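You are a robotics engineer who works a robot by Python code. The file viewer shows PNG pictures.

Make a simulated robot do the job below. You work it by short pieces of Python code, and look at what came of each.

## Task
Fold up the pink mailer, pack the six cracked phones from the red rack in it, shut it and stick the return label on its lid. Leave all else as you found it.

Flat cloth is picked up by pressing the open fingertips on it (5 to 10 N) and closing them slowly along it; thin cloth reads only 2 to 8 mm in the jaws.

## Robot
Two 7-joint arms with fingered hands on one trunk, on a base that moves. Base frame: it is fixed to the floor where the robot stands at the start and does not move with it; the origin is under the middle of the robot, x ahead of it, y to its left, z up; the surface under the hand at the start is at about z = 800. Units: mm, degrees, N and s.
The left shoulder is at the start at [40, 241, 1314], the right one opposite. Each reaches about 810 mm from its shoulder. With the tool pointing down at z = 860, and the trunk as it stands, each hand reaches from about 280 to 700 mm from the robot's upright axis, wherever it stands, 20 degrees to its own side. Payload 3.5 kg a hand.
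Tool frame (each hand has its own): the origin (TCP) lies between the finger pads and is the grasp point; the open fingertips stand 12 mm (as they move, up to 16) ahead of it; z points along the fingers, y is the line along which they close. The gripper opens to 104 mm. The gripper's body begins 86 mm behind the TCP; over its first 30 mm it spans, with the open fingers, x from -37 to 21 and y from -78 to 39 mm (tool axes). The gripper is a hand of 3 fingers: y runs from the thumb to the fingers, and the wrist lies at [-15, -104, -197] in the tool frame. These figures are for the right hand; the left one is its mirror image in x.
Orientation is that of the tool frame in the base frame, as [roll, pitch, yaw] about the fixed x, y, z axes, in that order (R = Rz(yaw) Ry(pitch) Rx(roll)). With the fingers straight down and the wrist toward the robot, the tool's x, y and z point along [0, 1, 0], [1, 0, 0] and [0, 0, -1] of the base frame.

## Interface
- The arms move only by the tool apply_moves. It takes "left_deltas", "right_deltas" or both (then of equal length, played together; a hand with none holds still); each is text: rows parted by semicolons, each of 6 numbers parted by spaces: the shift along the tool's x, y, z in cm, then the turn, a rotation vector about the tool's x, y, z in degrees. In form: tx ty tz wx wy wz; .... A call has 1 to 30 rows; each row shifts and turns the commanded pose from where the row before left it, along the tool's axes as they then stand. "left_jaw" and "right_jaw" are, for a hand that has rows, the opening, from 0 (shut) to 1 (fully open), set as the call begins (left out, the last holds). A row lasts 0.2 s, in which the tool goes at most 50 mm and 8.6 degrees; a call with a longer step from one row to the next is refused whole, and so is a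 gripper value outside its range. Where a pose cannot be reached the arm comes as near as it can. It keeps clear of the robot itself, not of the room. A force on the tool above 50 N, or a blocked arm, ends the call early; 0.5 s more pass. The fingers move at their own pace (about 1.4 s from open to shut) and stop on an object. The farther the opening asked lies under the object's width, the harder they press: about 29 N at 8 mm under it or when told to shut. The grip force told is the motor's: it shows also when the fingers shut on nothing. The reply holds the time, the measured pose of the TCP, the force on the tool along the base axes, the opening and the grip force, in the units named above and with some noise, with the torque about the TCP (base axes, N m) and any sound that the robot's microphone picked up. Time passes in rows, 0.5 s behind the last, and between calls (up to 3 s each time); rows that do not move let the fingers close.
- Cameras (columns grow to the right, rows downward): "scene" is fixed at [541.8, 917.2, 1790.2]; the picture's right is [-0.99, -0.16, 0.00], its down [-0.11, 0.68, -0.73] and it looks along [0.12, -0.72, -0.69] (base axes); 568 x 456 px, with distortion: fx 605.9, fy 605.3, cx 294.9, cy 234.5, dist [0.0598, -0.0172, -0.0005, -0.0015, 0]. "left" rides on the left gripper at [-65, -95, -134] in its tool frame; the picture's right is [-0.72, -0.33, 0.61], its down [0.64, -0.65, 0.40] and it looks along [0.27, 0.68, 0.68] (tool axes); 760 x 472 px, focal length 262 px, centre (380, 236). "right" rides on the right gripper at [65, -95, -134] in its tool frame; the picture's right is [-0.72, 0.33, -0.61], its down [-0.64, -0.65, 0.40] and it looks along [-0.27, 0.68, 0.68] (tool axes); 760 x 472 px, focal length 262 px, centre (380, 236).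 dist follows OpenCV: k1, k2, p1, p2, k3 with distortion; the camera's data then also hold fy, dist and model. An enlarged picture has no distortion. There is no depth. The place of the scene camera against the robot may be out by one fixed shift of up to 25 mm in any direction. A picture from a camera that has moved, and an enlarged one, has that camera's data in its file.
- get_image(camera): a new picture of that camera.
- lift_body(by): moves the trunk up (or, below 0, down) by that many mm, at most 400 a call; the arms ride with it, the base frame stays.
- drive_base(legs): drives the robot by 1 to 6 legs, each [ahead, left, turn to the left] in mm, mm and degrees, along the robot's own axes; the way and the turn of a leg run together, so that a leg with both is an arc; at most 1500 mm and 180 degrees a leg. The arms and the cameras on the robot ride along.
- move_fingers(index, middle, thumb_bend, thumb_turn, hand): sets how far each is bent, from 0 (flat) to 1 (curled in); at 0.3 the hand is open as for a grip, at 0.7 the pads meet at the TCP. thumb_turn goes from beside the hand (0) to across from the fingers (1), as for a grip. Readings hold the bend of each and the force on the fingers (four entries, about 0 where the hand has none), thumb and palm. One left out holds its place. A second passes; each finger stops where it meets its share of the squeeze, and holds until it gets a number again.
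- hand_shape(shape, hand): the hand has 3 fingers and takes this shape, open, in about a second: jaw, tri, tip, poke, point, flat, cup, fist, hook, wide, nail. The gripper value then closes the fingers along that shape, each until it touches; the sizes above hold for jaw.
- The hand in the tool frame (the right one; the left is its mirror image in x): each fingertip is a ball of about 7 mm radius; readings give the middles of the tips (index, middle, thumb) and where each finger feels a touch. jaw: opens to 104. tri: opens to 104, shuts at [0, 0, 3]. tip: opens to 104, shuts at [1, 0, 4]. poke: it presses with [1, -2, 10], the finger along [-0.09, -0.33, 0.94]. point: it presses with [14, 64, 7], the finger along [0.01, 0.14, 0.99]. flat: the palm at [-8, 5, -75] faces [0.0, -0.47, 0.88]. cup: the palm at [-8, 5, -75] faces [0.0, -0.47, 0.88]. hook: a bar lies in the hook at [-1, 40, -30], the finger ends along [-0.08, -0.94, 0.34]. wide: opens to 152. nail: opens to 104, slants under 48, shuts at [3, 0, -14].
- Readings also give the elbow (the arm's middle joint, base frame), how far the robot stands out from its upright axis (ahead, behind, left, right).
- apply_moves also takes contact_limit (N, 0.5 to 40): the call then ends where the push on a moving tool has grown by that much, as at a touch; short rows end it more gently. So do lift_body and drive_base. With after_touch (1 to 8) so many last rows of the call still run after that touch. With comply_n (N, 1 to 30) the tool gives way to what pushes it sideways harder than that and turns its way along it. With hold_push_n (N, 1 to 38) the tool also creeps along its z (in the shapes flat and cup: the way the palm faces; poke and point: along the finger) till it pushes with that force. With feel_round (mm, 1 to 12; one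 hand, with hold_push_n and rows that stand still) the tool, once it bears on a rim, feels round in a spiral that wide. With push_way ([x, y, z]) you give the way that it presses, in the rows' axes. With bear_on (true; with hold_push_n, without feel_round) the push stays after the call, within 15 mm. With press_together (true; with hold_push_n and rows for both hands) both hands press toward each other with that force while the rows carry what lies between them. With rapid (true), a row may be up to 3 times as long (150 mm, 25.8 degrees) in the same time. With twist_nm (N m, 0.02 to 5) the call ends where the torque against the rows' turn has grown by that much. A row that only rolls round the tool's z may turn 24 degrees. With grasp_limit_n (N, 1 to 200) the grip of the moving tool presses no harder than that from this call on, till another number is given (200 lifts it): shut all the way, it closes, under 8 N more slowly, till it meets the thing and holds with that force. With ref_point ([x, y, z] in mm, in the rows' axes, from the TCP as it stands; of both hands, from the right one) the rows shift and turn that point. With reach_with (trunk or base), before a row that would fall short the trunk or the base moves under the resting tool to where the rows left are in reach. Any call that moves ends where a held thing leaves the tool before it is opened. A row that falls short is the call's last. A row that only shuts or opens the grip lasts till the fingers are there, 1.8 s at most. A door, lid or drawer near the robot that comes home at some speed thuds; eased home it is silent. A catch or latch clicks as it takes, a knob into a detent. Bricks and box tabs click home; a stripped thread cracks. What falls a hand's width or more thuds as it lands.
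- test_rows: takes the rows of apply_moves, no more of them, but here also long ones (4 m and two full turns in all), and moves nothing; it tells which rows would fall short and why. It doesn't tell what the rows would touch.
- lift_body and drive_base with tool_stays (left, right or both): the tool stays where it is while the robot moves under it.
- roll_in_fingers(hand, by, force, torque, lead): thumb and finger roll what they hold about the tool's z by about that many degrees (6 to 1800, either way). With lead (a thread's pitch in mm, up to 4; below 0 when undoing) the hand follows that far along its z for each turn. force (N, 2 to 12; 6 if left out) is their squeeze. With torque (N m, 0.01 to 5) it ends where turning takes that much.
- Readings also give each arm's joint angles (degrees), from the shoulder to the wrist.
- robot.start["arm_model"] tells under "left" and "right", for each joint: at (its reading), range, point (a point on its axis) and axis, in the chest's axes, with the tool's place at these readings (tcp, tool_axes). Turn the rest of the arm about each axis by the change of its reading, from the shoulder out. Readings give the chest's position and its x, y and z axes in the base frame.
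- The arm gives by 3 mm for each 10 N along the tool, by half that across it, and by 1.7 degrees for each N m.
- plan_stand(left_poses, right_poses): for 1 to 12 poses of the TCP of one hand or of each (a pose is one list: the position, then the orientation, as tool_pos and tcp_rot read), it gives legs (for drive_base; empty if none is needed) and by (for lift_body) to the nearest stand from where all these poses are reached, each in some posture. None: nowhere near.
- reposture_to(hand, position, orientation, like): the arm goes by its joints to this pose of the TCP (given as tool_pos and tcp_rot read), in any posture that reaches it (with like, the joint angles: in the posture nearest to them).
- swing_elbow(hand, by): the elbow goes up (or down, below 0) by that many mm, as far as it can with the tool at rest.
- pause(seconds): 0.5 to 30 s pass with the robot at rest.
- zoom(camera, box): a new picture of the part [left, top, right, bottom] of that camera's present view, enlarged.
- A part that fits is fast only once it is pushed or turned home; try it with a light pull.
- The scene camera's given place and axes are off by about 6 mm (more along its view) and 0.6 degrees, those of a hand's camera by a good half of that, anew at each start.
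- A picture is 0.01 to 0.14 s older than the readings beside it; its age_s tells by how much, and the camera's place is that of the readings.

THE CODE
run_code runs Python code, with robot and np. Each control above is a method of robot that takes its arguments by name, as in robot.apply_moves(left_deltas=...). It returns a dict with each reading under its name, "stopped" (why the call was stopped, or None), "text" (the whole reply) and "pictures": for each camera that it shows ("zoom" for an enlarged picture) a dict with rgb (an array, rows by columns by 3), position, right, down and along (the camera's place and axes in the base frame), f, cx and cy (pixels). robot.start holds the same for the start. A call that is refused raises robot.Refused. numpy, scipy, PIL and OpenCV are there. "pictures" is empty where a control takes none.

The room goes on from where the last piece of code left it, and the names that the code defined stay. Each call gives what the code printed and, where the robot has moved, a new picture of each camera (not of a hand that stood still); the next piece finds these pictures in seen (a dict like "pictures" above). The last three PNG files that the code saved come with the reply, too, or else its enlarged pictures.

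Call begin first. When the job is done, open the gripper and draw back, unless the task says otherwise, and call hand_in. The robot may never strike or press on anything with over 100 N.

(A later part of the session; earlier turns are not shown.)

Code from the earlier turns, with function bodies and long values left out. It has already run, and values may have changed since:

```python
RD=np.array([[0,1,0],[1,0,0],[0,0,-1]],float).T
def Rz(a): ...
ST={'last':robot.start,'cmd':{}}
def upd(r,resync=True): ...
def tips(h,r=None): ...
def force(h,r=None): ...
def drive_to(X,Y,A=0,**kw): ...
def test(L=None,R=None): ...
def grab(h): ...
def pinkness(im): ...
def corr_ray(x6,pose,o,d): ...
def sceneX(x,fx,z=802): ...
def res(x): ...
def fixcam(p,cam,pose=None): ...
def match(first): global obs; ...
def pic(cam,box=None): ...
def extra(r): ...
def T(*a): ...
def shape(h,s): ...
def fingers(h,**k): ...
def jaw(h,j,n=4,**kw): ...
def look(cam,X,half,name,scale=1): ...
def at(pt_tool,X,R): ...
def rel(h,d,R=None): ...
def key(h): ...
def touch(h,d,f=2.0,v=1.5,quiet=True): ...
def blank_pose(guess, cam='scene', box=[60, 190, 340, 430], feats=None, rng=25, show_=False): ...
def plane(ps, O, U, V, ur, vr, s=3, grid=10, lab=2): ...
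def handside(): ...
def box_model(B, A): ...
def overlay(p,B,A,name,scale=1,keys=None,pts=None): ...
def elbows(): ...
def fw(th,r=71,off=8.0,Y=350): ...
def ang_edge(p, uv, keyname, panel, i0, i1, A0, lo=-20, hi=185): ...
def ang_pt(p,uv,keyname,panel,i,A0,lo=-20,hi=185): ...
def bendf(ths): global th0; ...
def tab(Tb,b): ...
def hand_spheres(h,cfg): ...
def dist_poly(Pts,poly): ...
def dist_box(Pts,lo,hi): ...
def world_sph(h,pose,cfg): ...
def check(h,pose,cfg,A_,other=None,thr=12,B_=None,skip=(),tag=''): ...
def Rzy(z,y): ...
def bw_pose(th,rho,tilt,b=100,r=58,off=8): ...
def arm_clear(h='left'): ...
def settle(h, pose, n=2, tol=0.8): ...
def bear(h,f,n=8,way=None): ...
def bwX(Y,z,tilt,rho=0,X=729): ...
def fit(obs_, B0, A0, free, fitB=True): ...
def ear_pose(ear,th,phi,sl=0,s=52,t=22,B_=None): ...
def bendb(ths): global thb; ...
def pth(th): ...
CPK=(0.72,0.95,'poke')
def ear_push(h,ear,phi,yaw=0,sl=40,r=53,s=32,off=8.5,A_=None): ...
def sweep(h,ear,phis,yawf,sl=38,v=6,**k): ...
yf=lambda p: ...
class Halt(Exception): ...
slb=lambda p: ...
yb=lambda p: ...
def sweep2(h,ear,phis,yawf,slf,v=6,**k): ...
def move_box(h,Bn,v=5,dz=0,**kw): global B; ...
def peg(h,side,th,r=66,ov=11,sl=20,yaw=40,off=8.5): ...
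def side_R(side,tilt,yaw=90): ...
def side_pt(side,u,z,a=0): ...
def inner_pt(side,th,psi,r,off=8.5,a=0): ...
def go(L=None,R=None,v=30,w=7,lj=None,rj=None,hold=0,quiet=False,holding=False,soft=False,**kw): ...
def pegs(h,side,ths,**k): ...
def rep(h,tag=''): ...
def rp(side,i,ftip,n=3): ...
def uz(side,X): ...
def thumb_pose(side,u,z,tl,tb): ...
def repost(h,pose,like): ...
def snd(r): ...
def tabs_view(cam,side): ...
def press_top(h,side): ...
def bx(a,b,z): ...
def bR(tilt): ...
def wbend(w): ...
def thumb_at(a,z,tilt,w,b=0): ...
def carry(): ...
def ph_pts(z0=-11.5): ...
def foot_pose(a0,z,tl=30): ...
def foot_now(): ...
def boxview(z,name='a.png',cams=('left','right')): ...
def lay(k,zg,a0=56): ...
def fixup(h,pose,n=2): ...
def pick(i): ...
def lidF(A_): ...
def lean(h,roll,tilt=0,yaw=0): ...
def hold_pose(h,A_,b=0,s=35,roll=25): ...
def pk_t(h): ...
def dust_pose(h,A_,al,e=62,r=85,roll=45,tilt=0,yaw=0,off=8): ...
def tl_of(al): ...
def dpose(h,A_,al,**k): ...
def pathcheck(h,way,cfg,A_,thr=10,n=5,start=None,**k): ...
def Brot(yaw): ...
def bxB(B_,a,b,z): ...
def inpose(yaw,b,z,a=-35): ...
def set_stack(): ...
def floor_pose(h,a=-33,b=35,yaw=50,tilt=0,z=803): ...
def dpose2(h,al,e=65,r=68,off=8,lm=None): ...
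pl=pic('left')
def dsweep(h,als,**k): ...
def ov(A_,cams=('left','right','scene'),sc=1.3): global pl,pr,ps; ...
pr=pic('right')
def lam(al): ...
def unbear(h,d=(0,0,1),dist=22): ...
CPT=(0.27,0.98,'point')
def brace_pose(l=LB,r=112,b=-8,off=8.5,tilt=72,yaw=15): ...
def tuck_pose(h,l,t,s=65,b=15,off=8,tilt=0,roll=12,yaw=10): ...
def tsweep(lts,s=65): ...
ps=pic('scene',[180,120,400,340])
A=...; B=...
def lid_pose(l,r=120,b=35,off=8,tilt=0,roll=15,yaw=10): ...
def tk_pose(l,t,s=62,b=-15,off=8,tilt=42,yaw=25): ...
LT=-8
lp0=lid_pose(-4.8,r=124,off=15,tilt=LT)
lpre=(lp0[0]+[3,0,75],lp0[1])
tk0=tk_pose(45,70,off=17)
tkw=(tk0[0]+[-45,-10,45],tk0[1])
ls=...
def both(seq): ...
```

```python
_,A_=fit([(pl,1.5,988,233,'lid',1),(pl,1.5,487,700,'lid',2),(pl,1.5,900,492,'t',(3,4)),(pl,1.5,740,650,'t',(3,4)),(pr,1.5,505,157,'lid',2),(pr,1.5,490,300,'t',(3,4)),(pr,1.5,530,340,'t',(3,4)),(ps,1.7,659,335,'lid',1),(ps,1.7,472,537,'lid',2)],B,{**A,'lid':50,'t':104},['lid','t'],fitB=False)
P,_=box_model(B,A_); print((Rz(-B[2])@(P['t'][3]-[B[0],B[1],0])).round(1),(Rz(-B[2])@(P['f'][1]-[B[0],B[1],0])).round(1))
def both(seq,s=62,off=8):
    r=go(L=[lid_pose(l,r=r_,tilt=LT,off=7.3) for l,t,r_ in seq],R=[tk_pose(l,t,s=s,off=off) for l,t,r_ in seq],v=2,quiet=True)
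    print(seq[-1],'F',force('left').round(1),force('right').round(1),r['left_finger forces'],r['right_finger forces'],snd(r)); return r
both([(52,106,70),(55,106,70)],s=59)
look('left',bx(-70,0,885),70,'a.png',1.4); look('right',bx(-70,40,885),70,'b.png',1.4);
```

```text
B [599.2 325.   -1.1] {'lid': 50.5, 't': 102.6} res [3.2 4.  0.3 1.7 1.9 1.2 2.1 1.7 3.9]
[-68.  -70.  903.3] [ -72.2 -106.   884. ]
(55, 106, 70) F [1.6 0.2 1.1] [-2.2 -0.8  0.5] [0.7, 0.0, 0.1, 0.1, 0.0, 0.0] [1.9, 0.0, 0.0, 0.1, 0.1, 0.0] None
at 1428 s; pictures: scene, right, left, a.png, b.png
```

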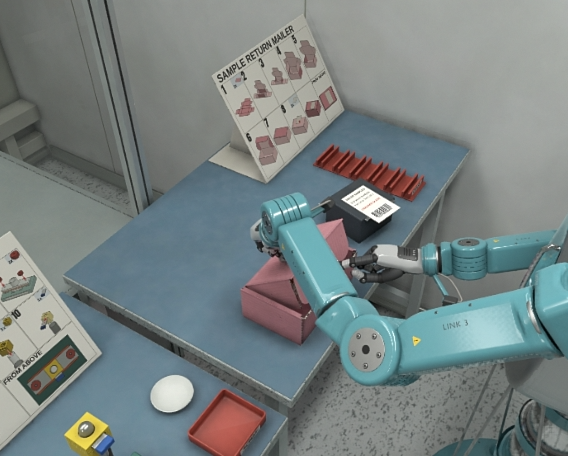

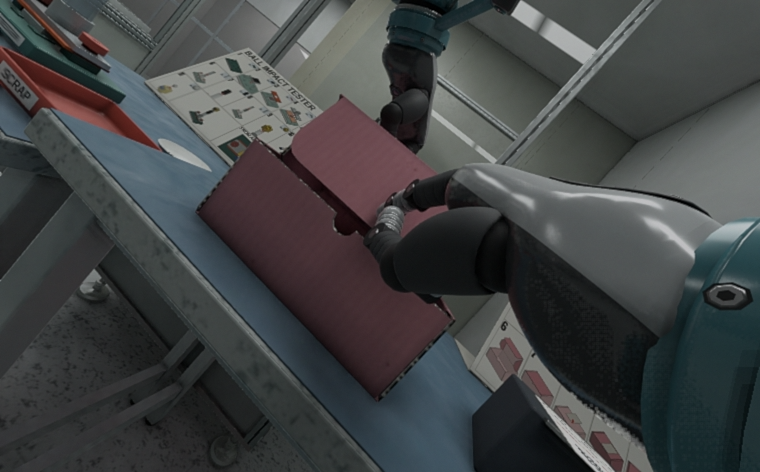

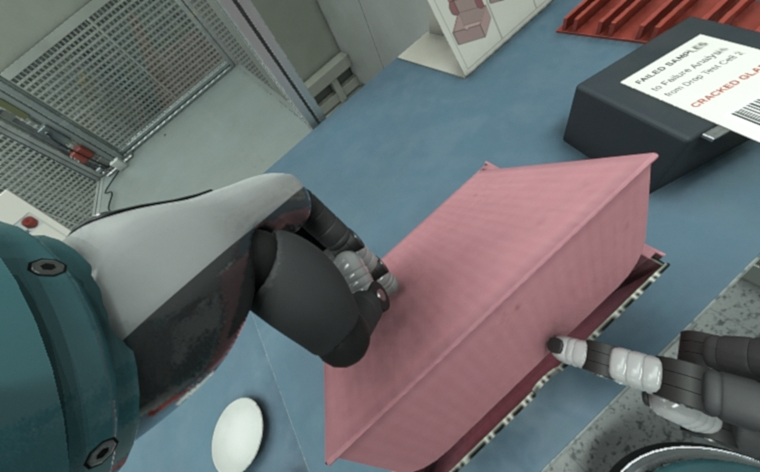

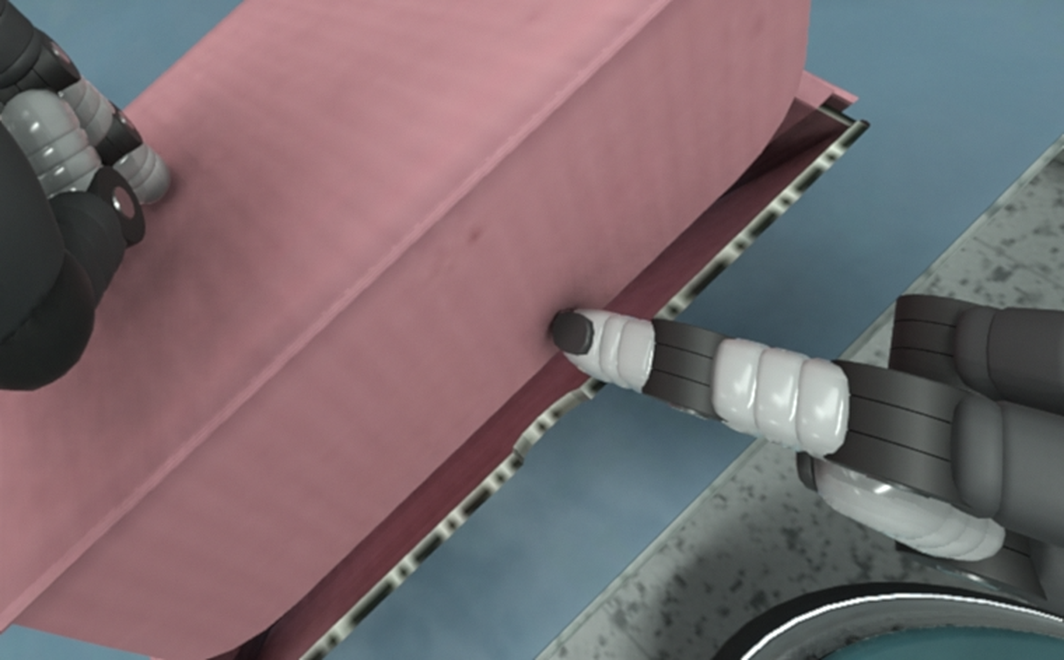

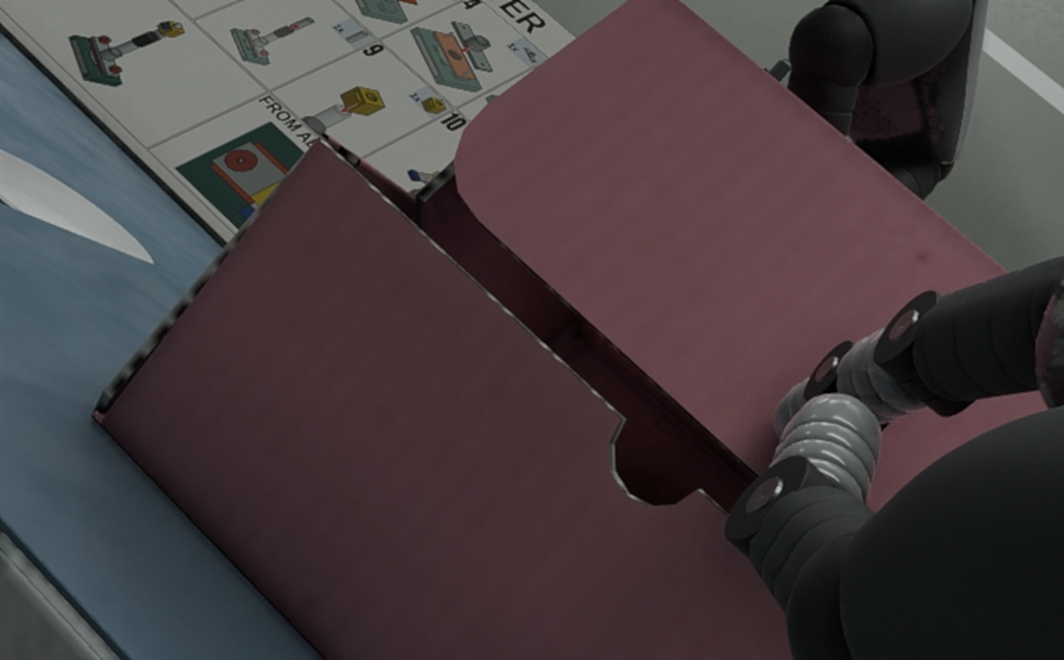

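```python
def both2(seq):
    r=go(L=[lid_pose(l,r=r_,tilt=LT,off=7.0) for l,t,r_,s in seq],R=[tk_pose(l,t,s=s) for l,t,r_,s in seq],v=2,quiet=True)
    print(seq[-1],'F',force('left').round(1),force('right').round(1),r['left_finger forces'],r['right_finger forces'],snd(r),(Rz(-B[2])@(tips('right')[0]-[B[0],B[1],0])).round(1)); return r
both2([(58,104.5,72,55),(61,103.5,74,49)])
both2([(64,102,76,42),(67,100,78,35)])
look('left',bx(-70,0,885),90,'a.png',1.4); look('right',bx(-70,40,885),70,'b.png',1.4);
```

```text
(61, 103.5, 74, 49) F [2.6 1.7 2.7] [-2.4  0.2 -0.1] [3.5, 0.1, 0.1, 0.0, 0.0, 0.0] [1.9, 0.1, 0.0, 0.0, 0.0, 0.1] None [-67.1 -16.1 906. ]
(67, 100, 78, 35) F [ 3.2 -0.2  2.4] [-3.9  0.1  0. ] [3.9, 0.0, 0.1, 0.1, 0.0, 0.0] [2.8, 0.1, 0.0, 0.0, 0.1, 0.0] None [-69.4 -18.5 906.2]
at 1432 s; pictures: scene, right, left, a.png, b.png
```

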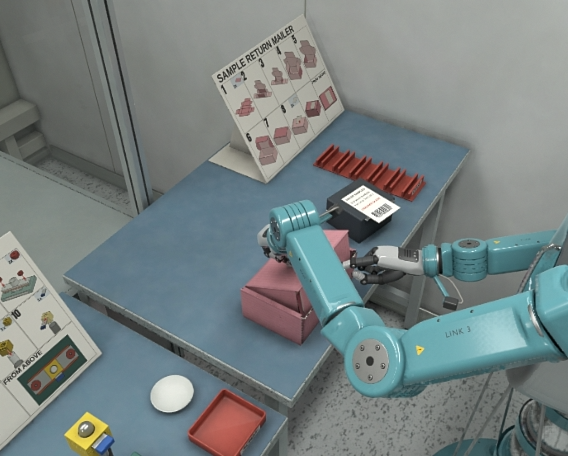

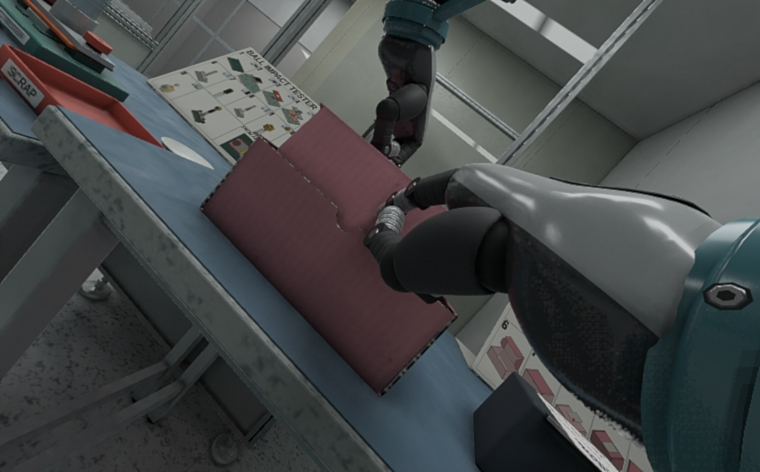

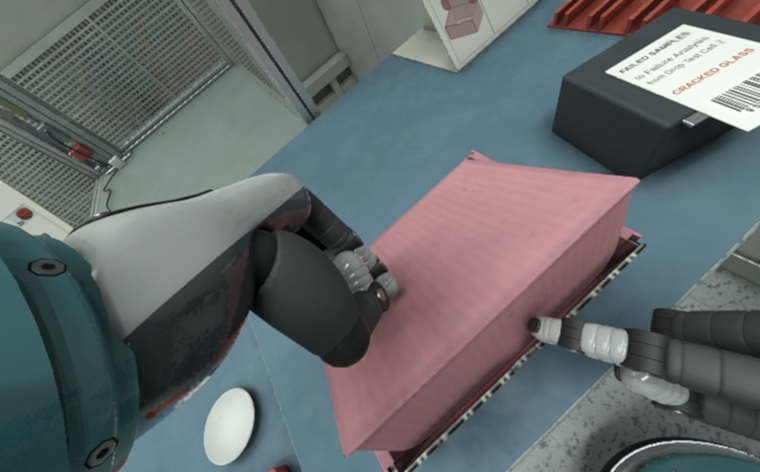

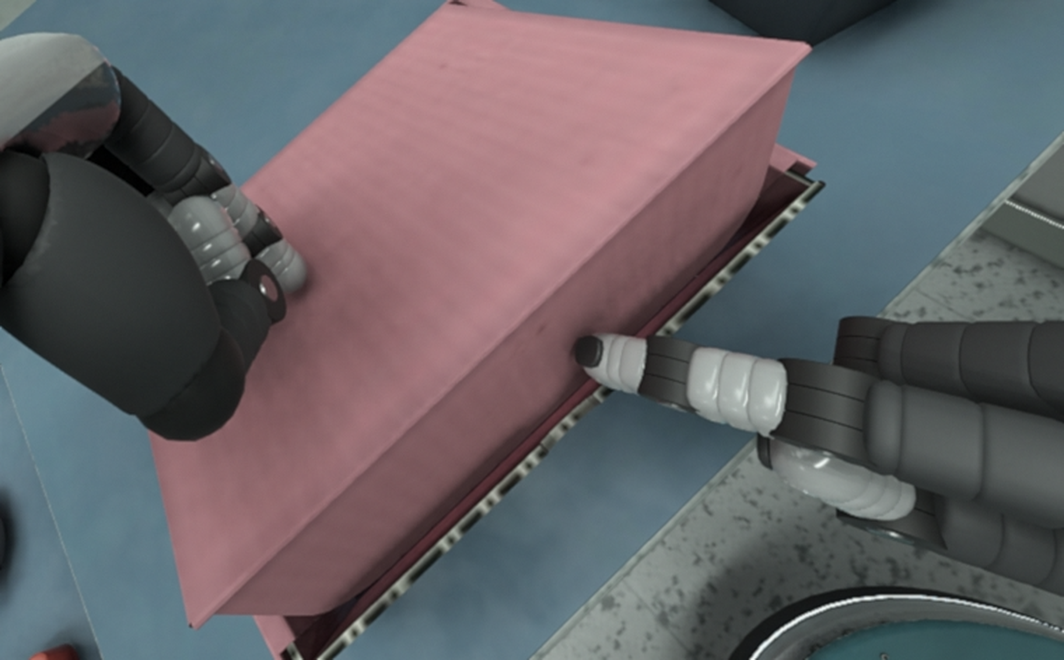

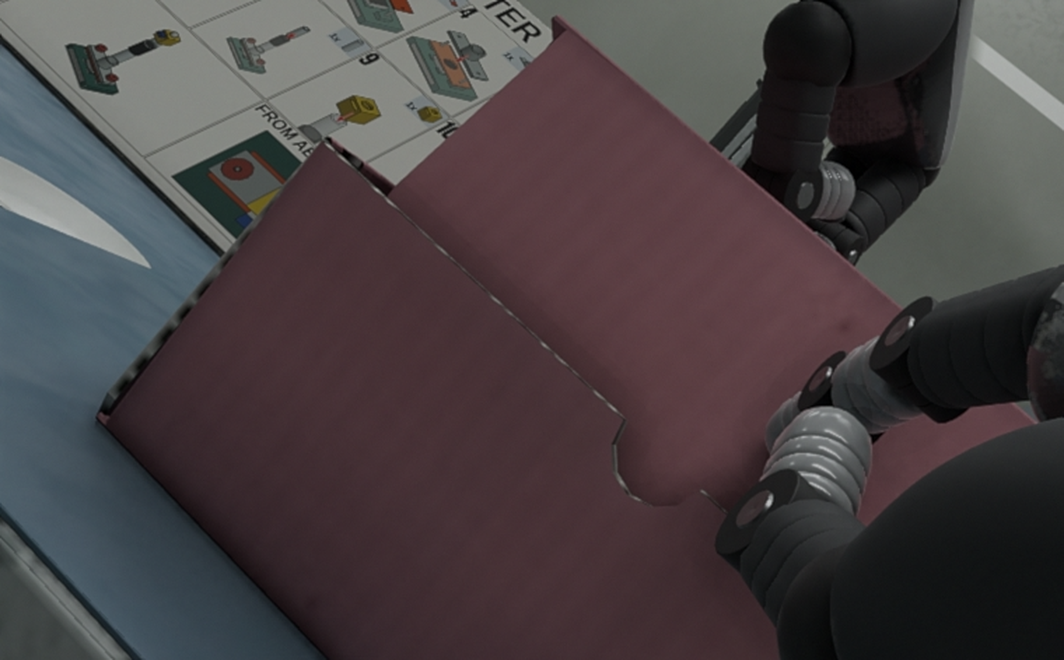

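```python
p,R=ST['cmd']['right']; go(R=[(p+[-12,-4,2],R),(p+[-45,-15,25],R)],v=5,quiet=True)
r=go(L=[lid_pose(l,r=r_,b=b_,tilt=LT,off=7.0) for l,r_,b_ in ((68,90,30),(70,105,22),(73,117,15),(77,120,12),(81,120,10),(85,120,10))],v=3,quiet=True); print(force('left').round(1),r['left_finger forces'],snd(r))
for l in (88,90):
    r=go(L=lid_pose(l,r=120,b=10,tilt=LT,off=7.0),v=1.5,quiet=True); print(l,force('left').round(1),r['left_finger forces'],snd(r),tips('left')[0].round(1))
    if force('left')[2]>8: break
look('left',bx(-50,0,885),120,'a.png',1.4); look('right',bx(-70,20,885),100,'b.png',1.4);
```

```text
[ 0.6 -0.5  0.9] [1.0, 0.1, 0.0, 0.0, 0.0, 0.0] None
88 [-0.5  0.2  1.1] [1.2, 0.0, 0.0, 0.0, 0.1, 0.1] None [547.9 337.6 900.4]
90 [-0.4  0.5  1.1] [1.0, 0.1, 0.0, 0.1, 0.1, 0.0] None [545.7 335.3 898. ]
at 1443 s; pictures: scene, right, left, a.png, b.png
```

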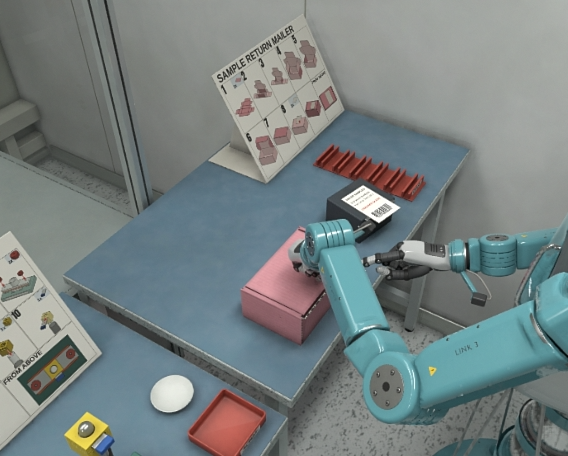

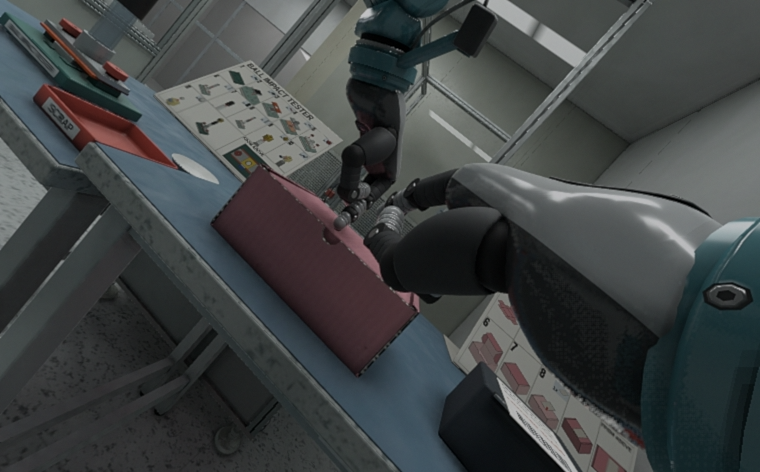

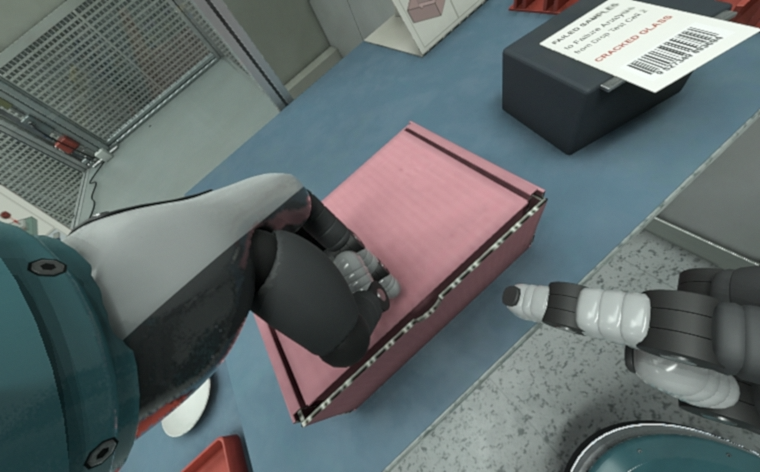

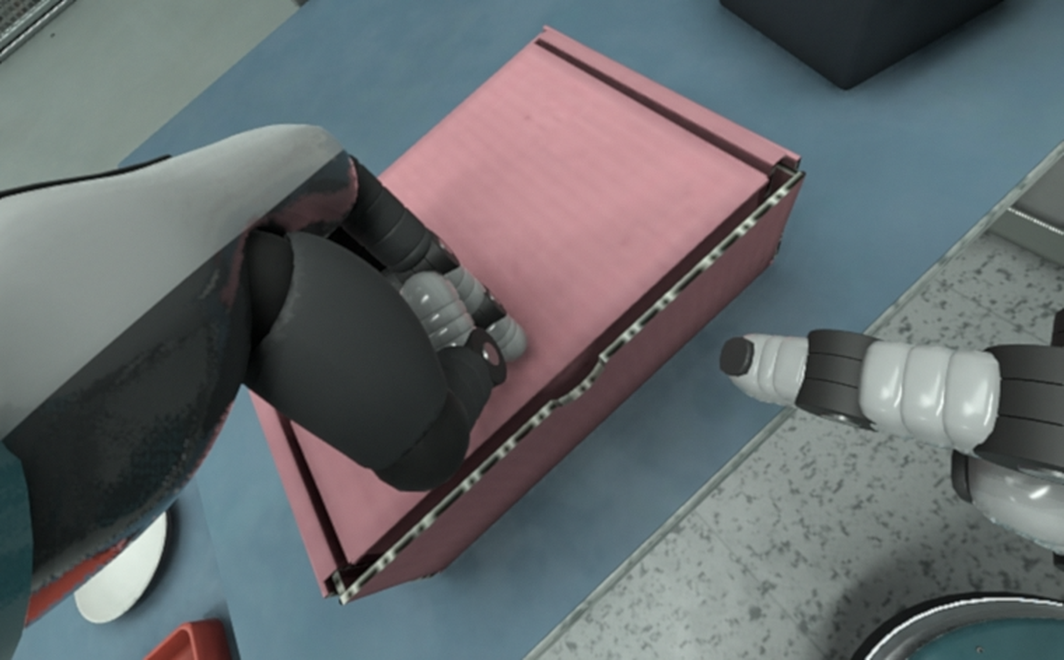

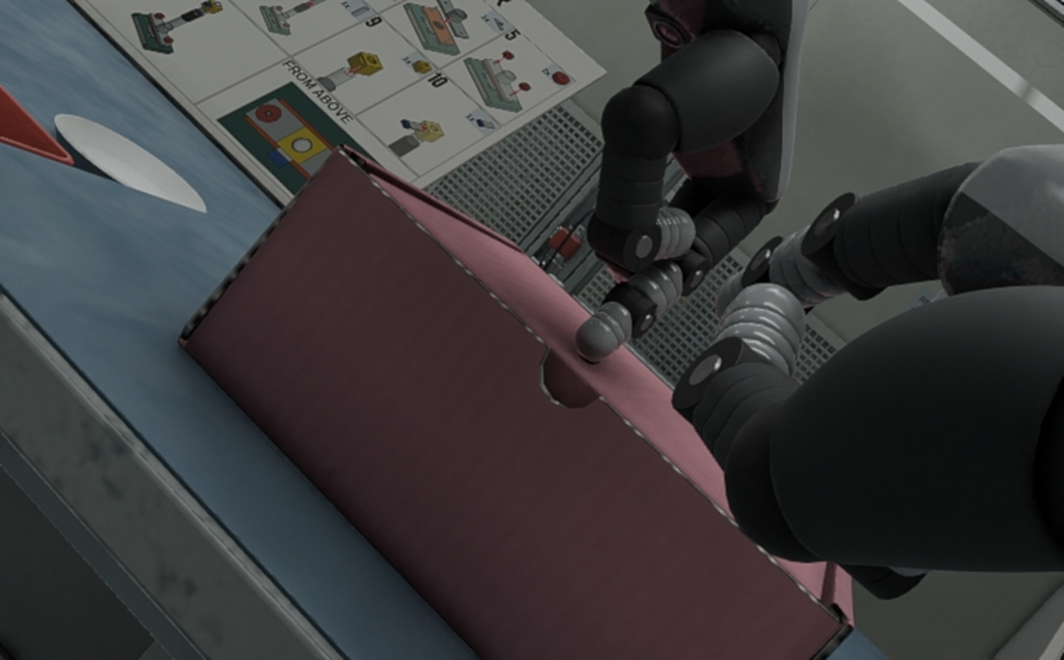

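```python
r=touch('left',(0,0,-14),f=4,v=1.0); print(force('left').round(1),tips('left')[0].round(1),snd(r))
r=upd(robot.pause(seconds=1),False); print(force('left').round(1),snd(r))
look('right',bx(-70,20,885),100,'a.png',1.4)
for i in range(4):
    r=go(L=rel('left',(0,0,3)),v=1,hold=2,quiet=True); print(tips('left')[0][2].round(1),force('left').round(1),r['left_finger forces'][0],snd(r))
go(L=rel('left',(0,0,40)),v=6,quiet=True); upd(robot.pause(seconds=3),False)
look('right',bx(-70,20,885),100,'b.png',1.4); look('left',bx(-30,0,885),130,'c.png',1.4);
```

```text
(touch)
[-0.8 -0.5  1.3] [551.1 334.7 888.9] None
[-0.6  0.2  1.1] None
891.7 [ 0.4 -0.  -0.1] 0.0 None
896.9 [ 0.3 -0.6 -0.6] 0.1 None
899.7 [-0.3  0.2 -1.1] 0.1 None
903.1 [-1.1 -0.4  0.4] 0.1 None
at 1455 s; pictures: scene, left, a.png, b.png, c.png
```

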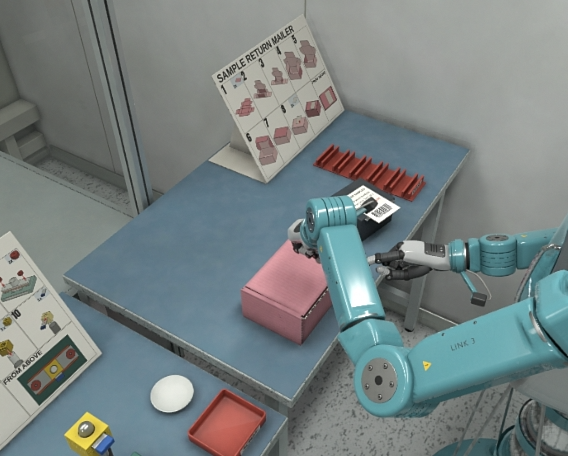

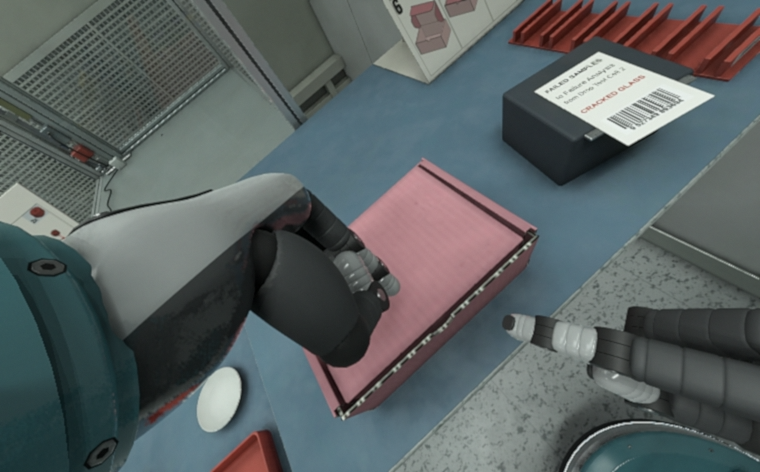

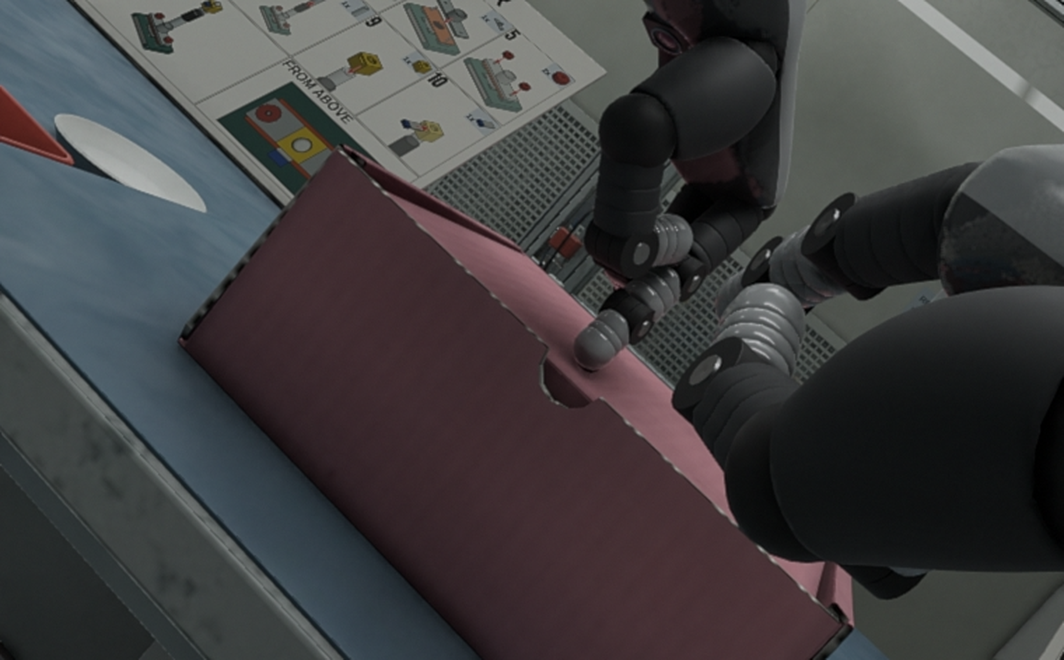

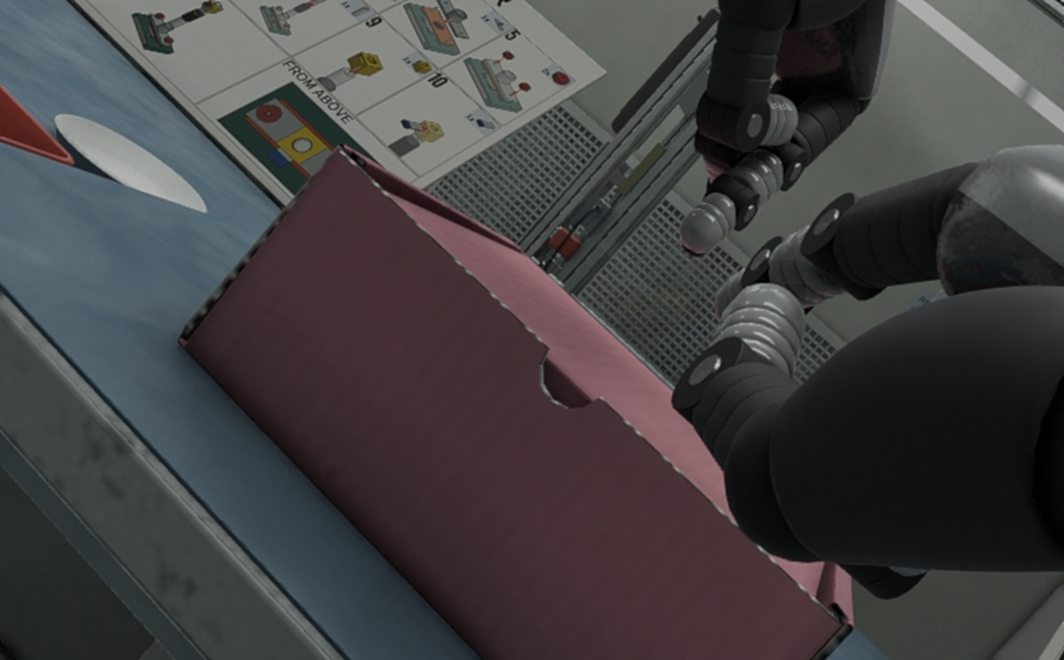

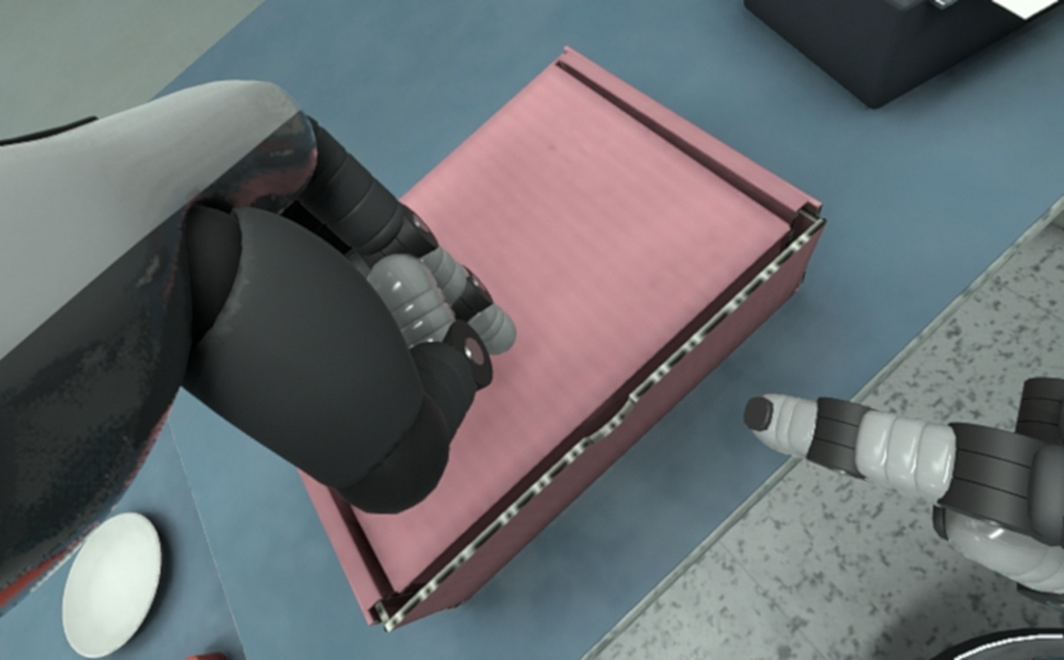

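```python
A['lid']=91.5; A['t']=88
go(L=(np.array([560,430,1010.]),lean('left',10,0,15)),R=[(np.array([450,200,990.]),lean('right',0,25,15)),(np.array([490,-20,1000.]),RD)],v=25,w=6); print(ST['last']['right_joint angles']); arm_clear('right')
shape('right','jaw')
q1=look('right',[570,40,870],85,'a.png',1.6); q2=look('left',[570,40,870],85,'b.png',1.6); q3=look('scene',[590,40,870],85,'c.png',2)
```

```text
L p [ 561.1  428.6 1011.4] z [-0.05 -0.16 -0.99] y [ 0.96 -0.28 -0.  ] F [-0.1 -0.   0.5] w 0.0 gf 0.0 ff [0.0, 0.0, 0.1, 0.0, 0.0, 0.0]
R p [ 492.7  -24.1 1000. ] z [-0.01  0.01 -1.  ] y [ 1.    0.   -0.01] F [ 0.  -0.5 -0.8] w 0.0 gf 0.1 ff [0.0, 0.0, 0.0, 0.1, 0.1, 0.0]
  stop: None ['stops so far: 1']
[16.0, 46.2, -13.4, 124.5, 33.4, -84.3, 33.4]
right elbow [ 172. -173. 1100.] wrist [ 390.  -41. 1198.] {}
at 1460 s; pictures: scene, right, left, a.png, b.png, c.png
```

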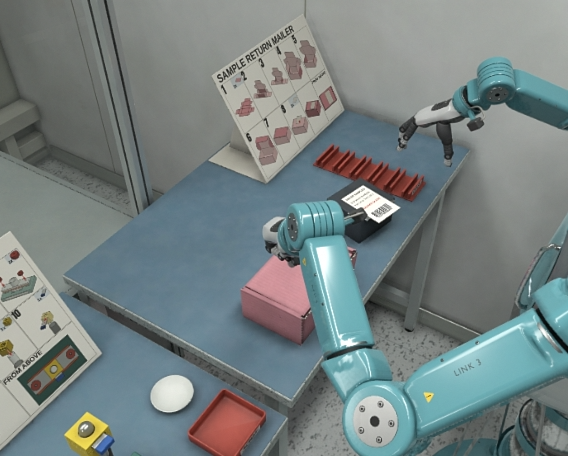

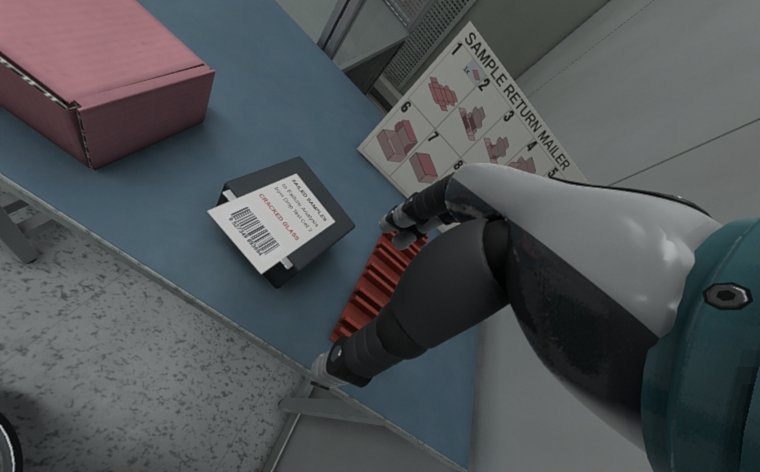

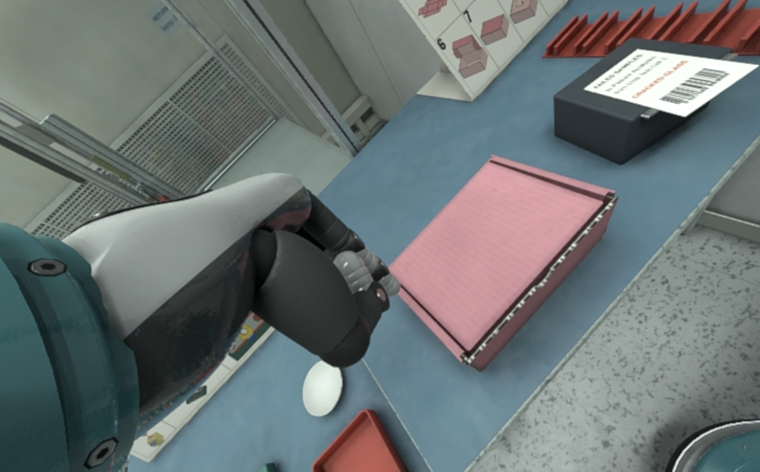

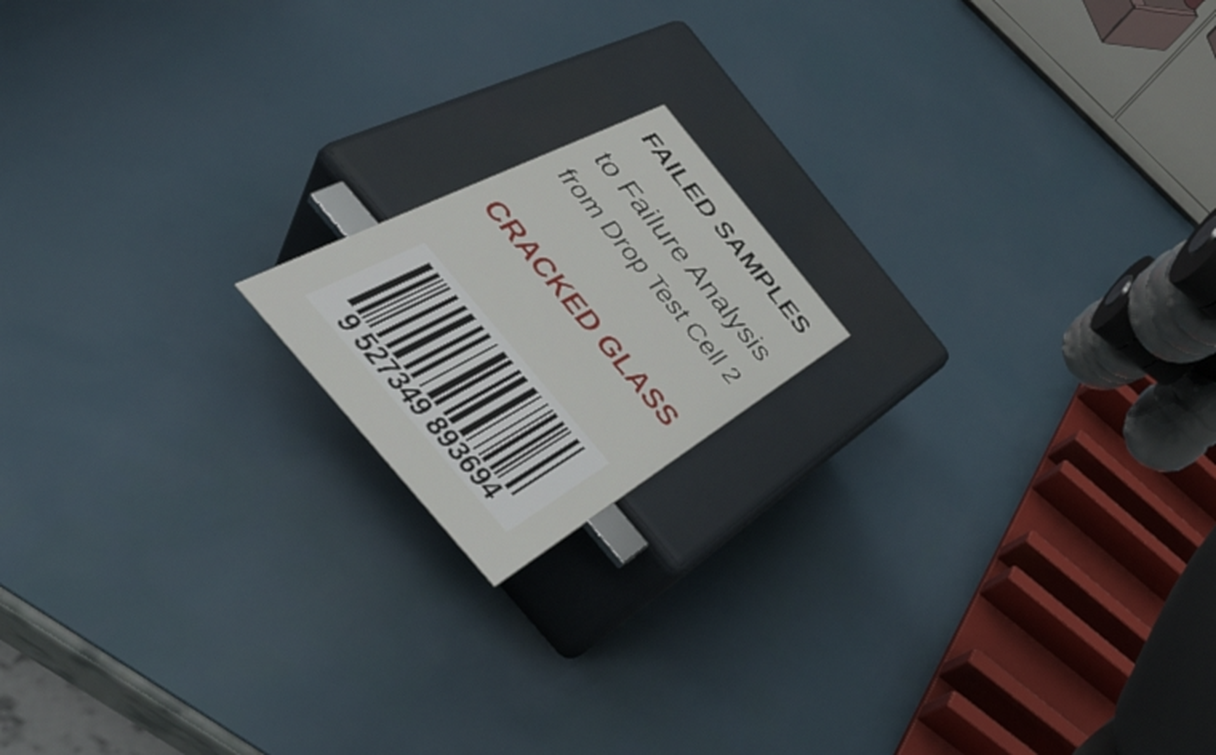

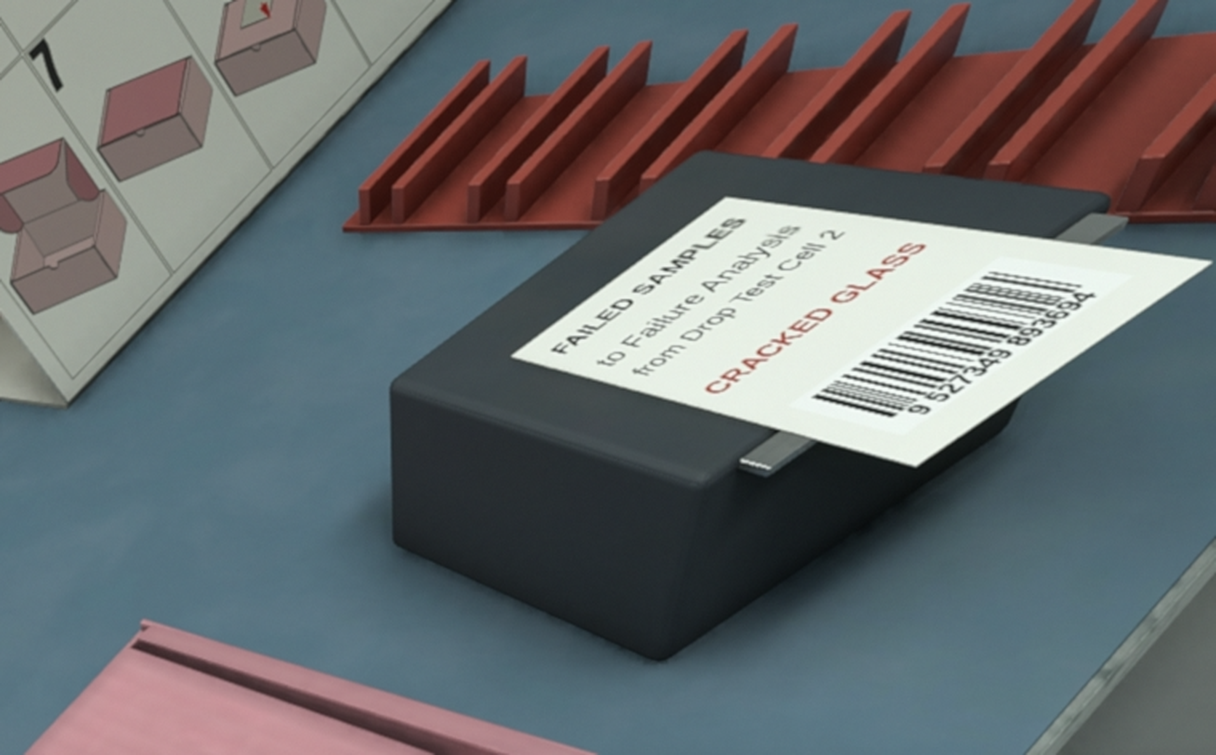

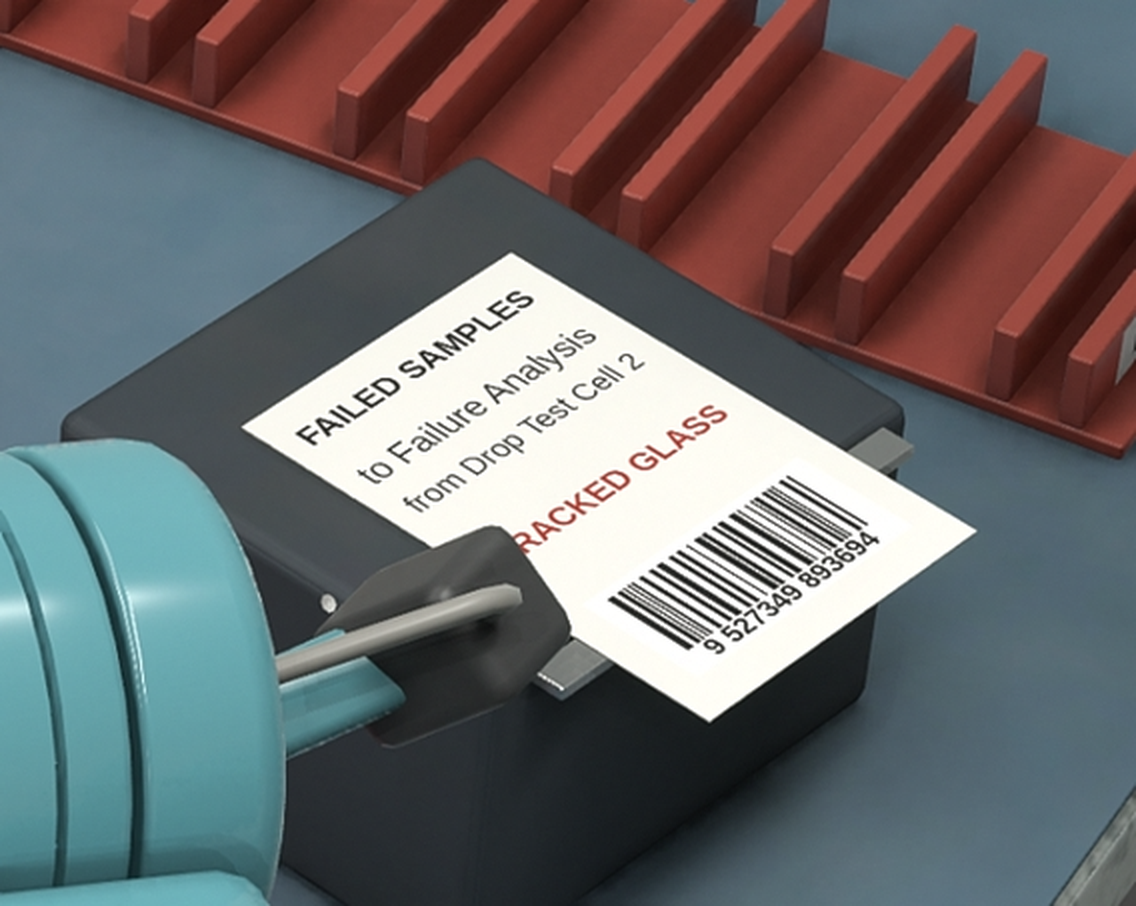

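```python
LC={}
for n,a,b,c in [('nl',(235,285),(917,466),(709,721)),('nr',(496,586),(1212,262),(976,531)),('fr',(850,335),(726,197),(511,253)),('fl',(664,105),(511,356),(242,427))]:
    X=T((q1,1.6,*a),(q2,1.6,*b),(q3,2,*c)); X2=T((q1,1.6,*a),(q2,1.6,*b)); LC[n]=X[0]; print(n,X,X2[0])
print('bar L',T((q1,1.6,310,196),(q2,1.6,768,468),(q3,2,562,690)),'bar R',T((q1,1.6,622,565),(q2,1.6,1127,217),(q3,2,913,446)))
print('body top',T((q1,1.6,322,150),(q2,1.6,703,482)),T((q1,1.6,680,22),(q2,1.6,393,385),(q3,2,65,420)),T((q1,1.6,947,355),(q2,1.6,700,152),(q3,2,478,158)))
for a,b in (('nl','nr'),('fl','fr'),('nl','fl'),('nr','fr')): d=LC[b]-LC[a]; print(a,b,np.linalg.norm(d).round(1),d.round(1))
qc=look('right',[900,-190,850],110,'a.png',1.6)
qd=look('scene',[900,-200,860],110,'b.png',2)
```

```text
nl (array([530.26, 102.95, 877.15]), [0.6, 0.5, 0.7]) [530.24 103.09 876.57]
nr (array([511.97,  29.1 , 877.25]), [0.7, 0.5, 0.6]) [511.98  29.15 876.68]
fr (array([622.98,   1.11, 876.97]), [0.7, 0.4, 0.7]) [623.08   1.21 876.46]
fl (array([641.53,  74.98, 876.86]), [0.6, 0.5, 0.8]) [641.72  75.14 876.25]
bar L (array([557.03, 108.22, 875.87]), [0.9, 0.6, 0.7]) bar R (array([532.61,  11.8 , 876.26]), [1.1, 0.6, 0.7])
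body top (array([568.16, 114.67, 874.08]), [0.5, 0.5]) (array([671.64,  88.49, 874.1 ]), [0.6, 0.7, 1.3]) (array([643.34, -24.87, 874.55]), [0.9, 0.3, 0.9])
nl nr 76.1 [-18.3 -73.8   0.1]
fl fr 76.2 [-18.6 -73.9   0.1]
nl fl 114.7 [111.3 -28.   -0.3]
nr fr 114.5 [111.  -28.   -0.3]
at 1460 s; pictures: a.png, b.png
```

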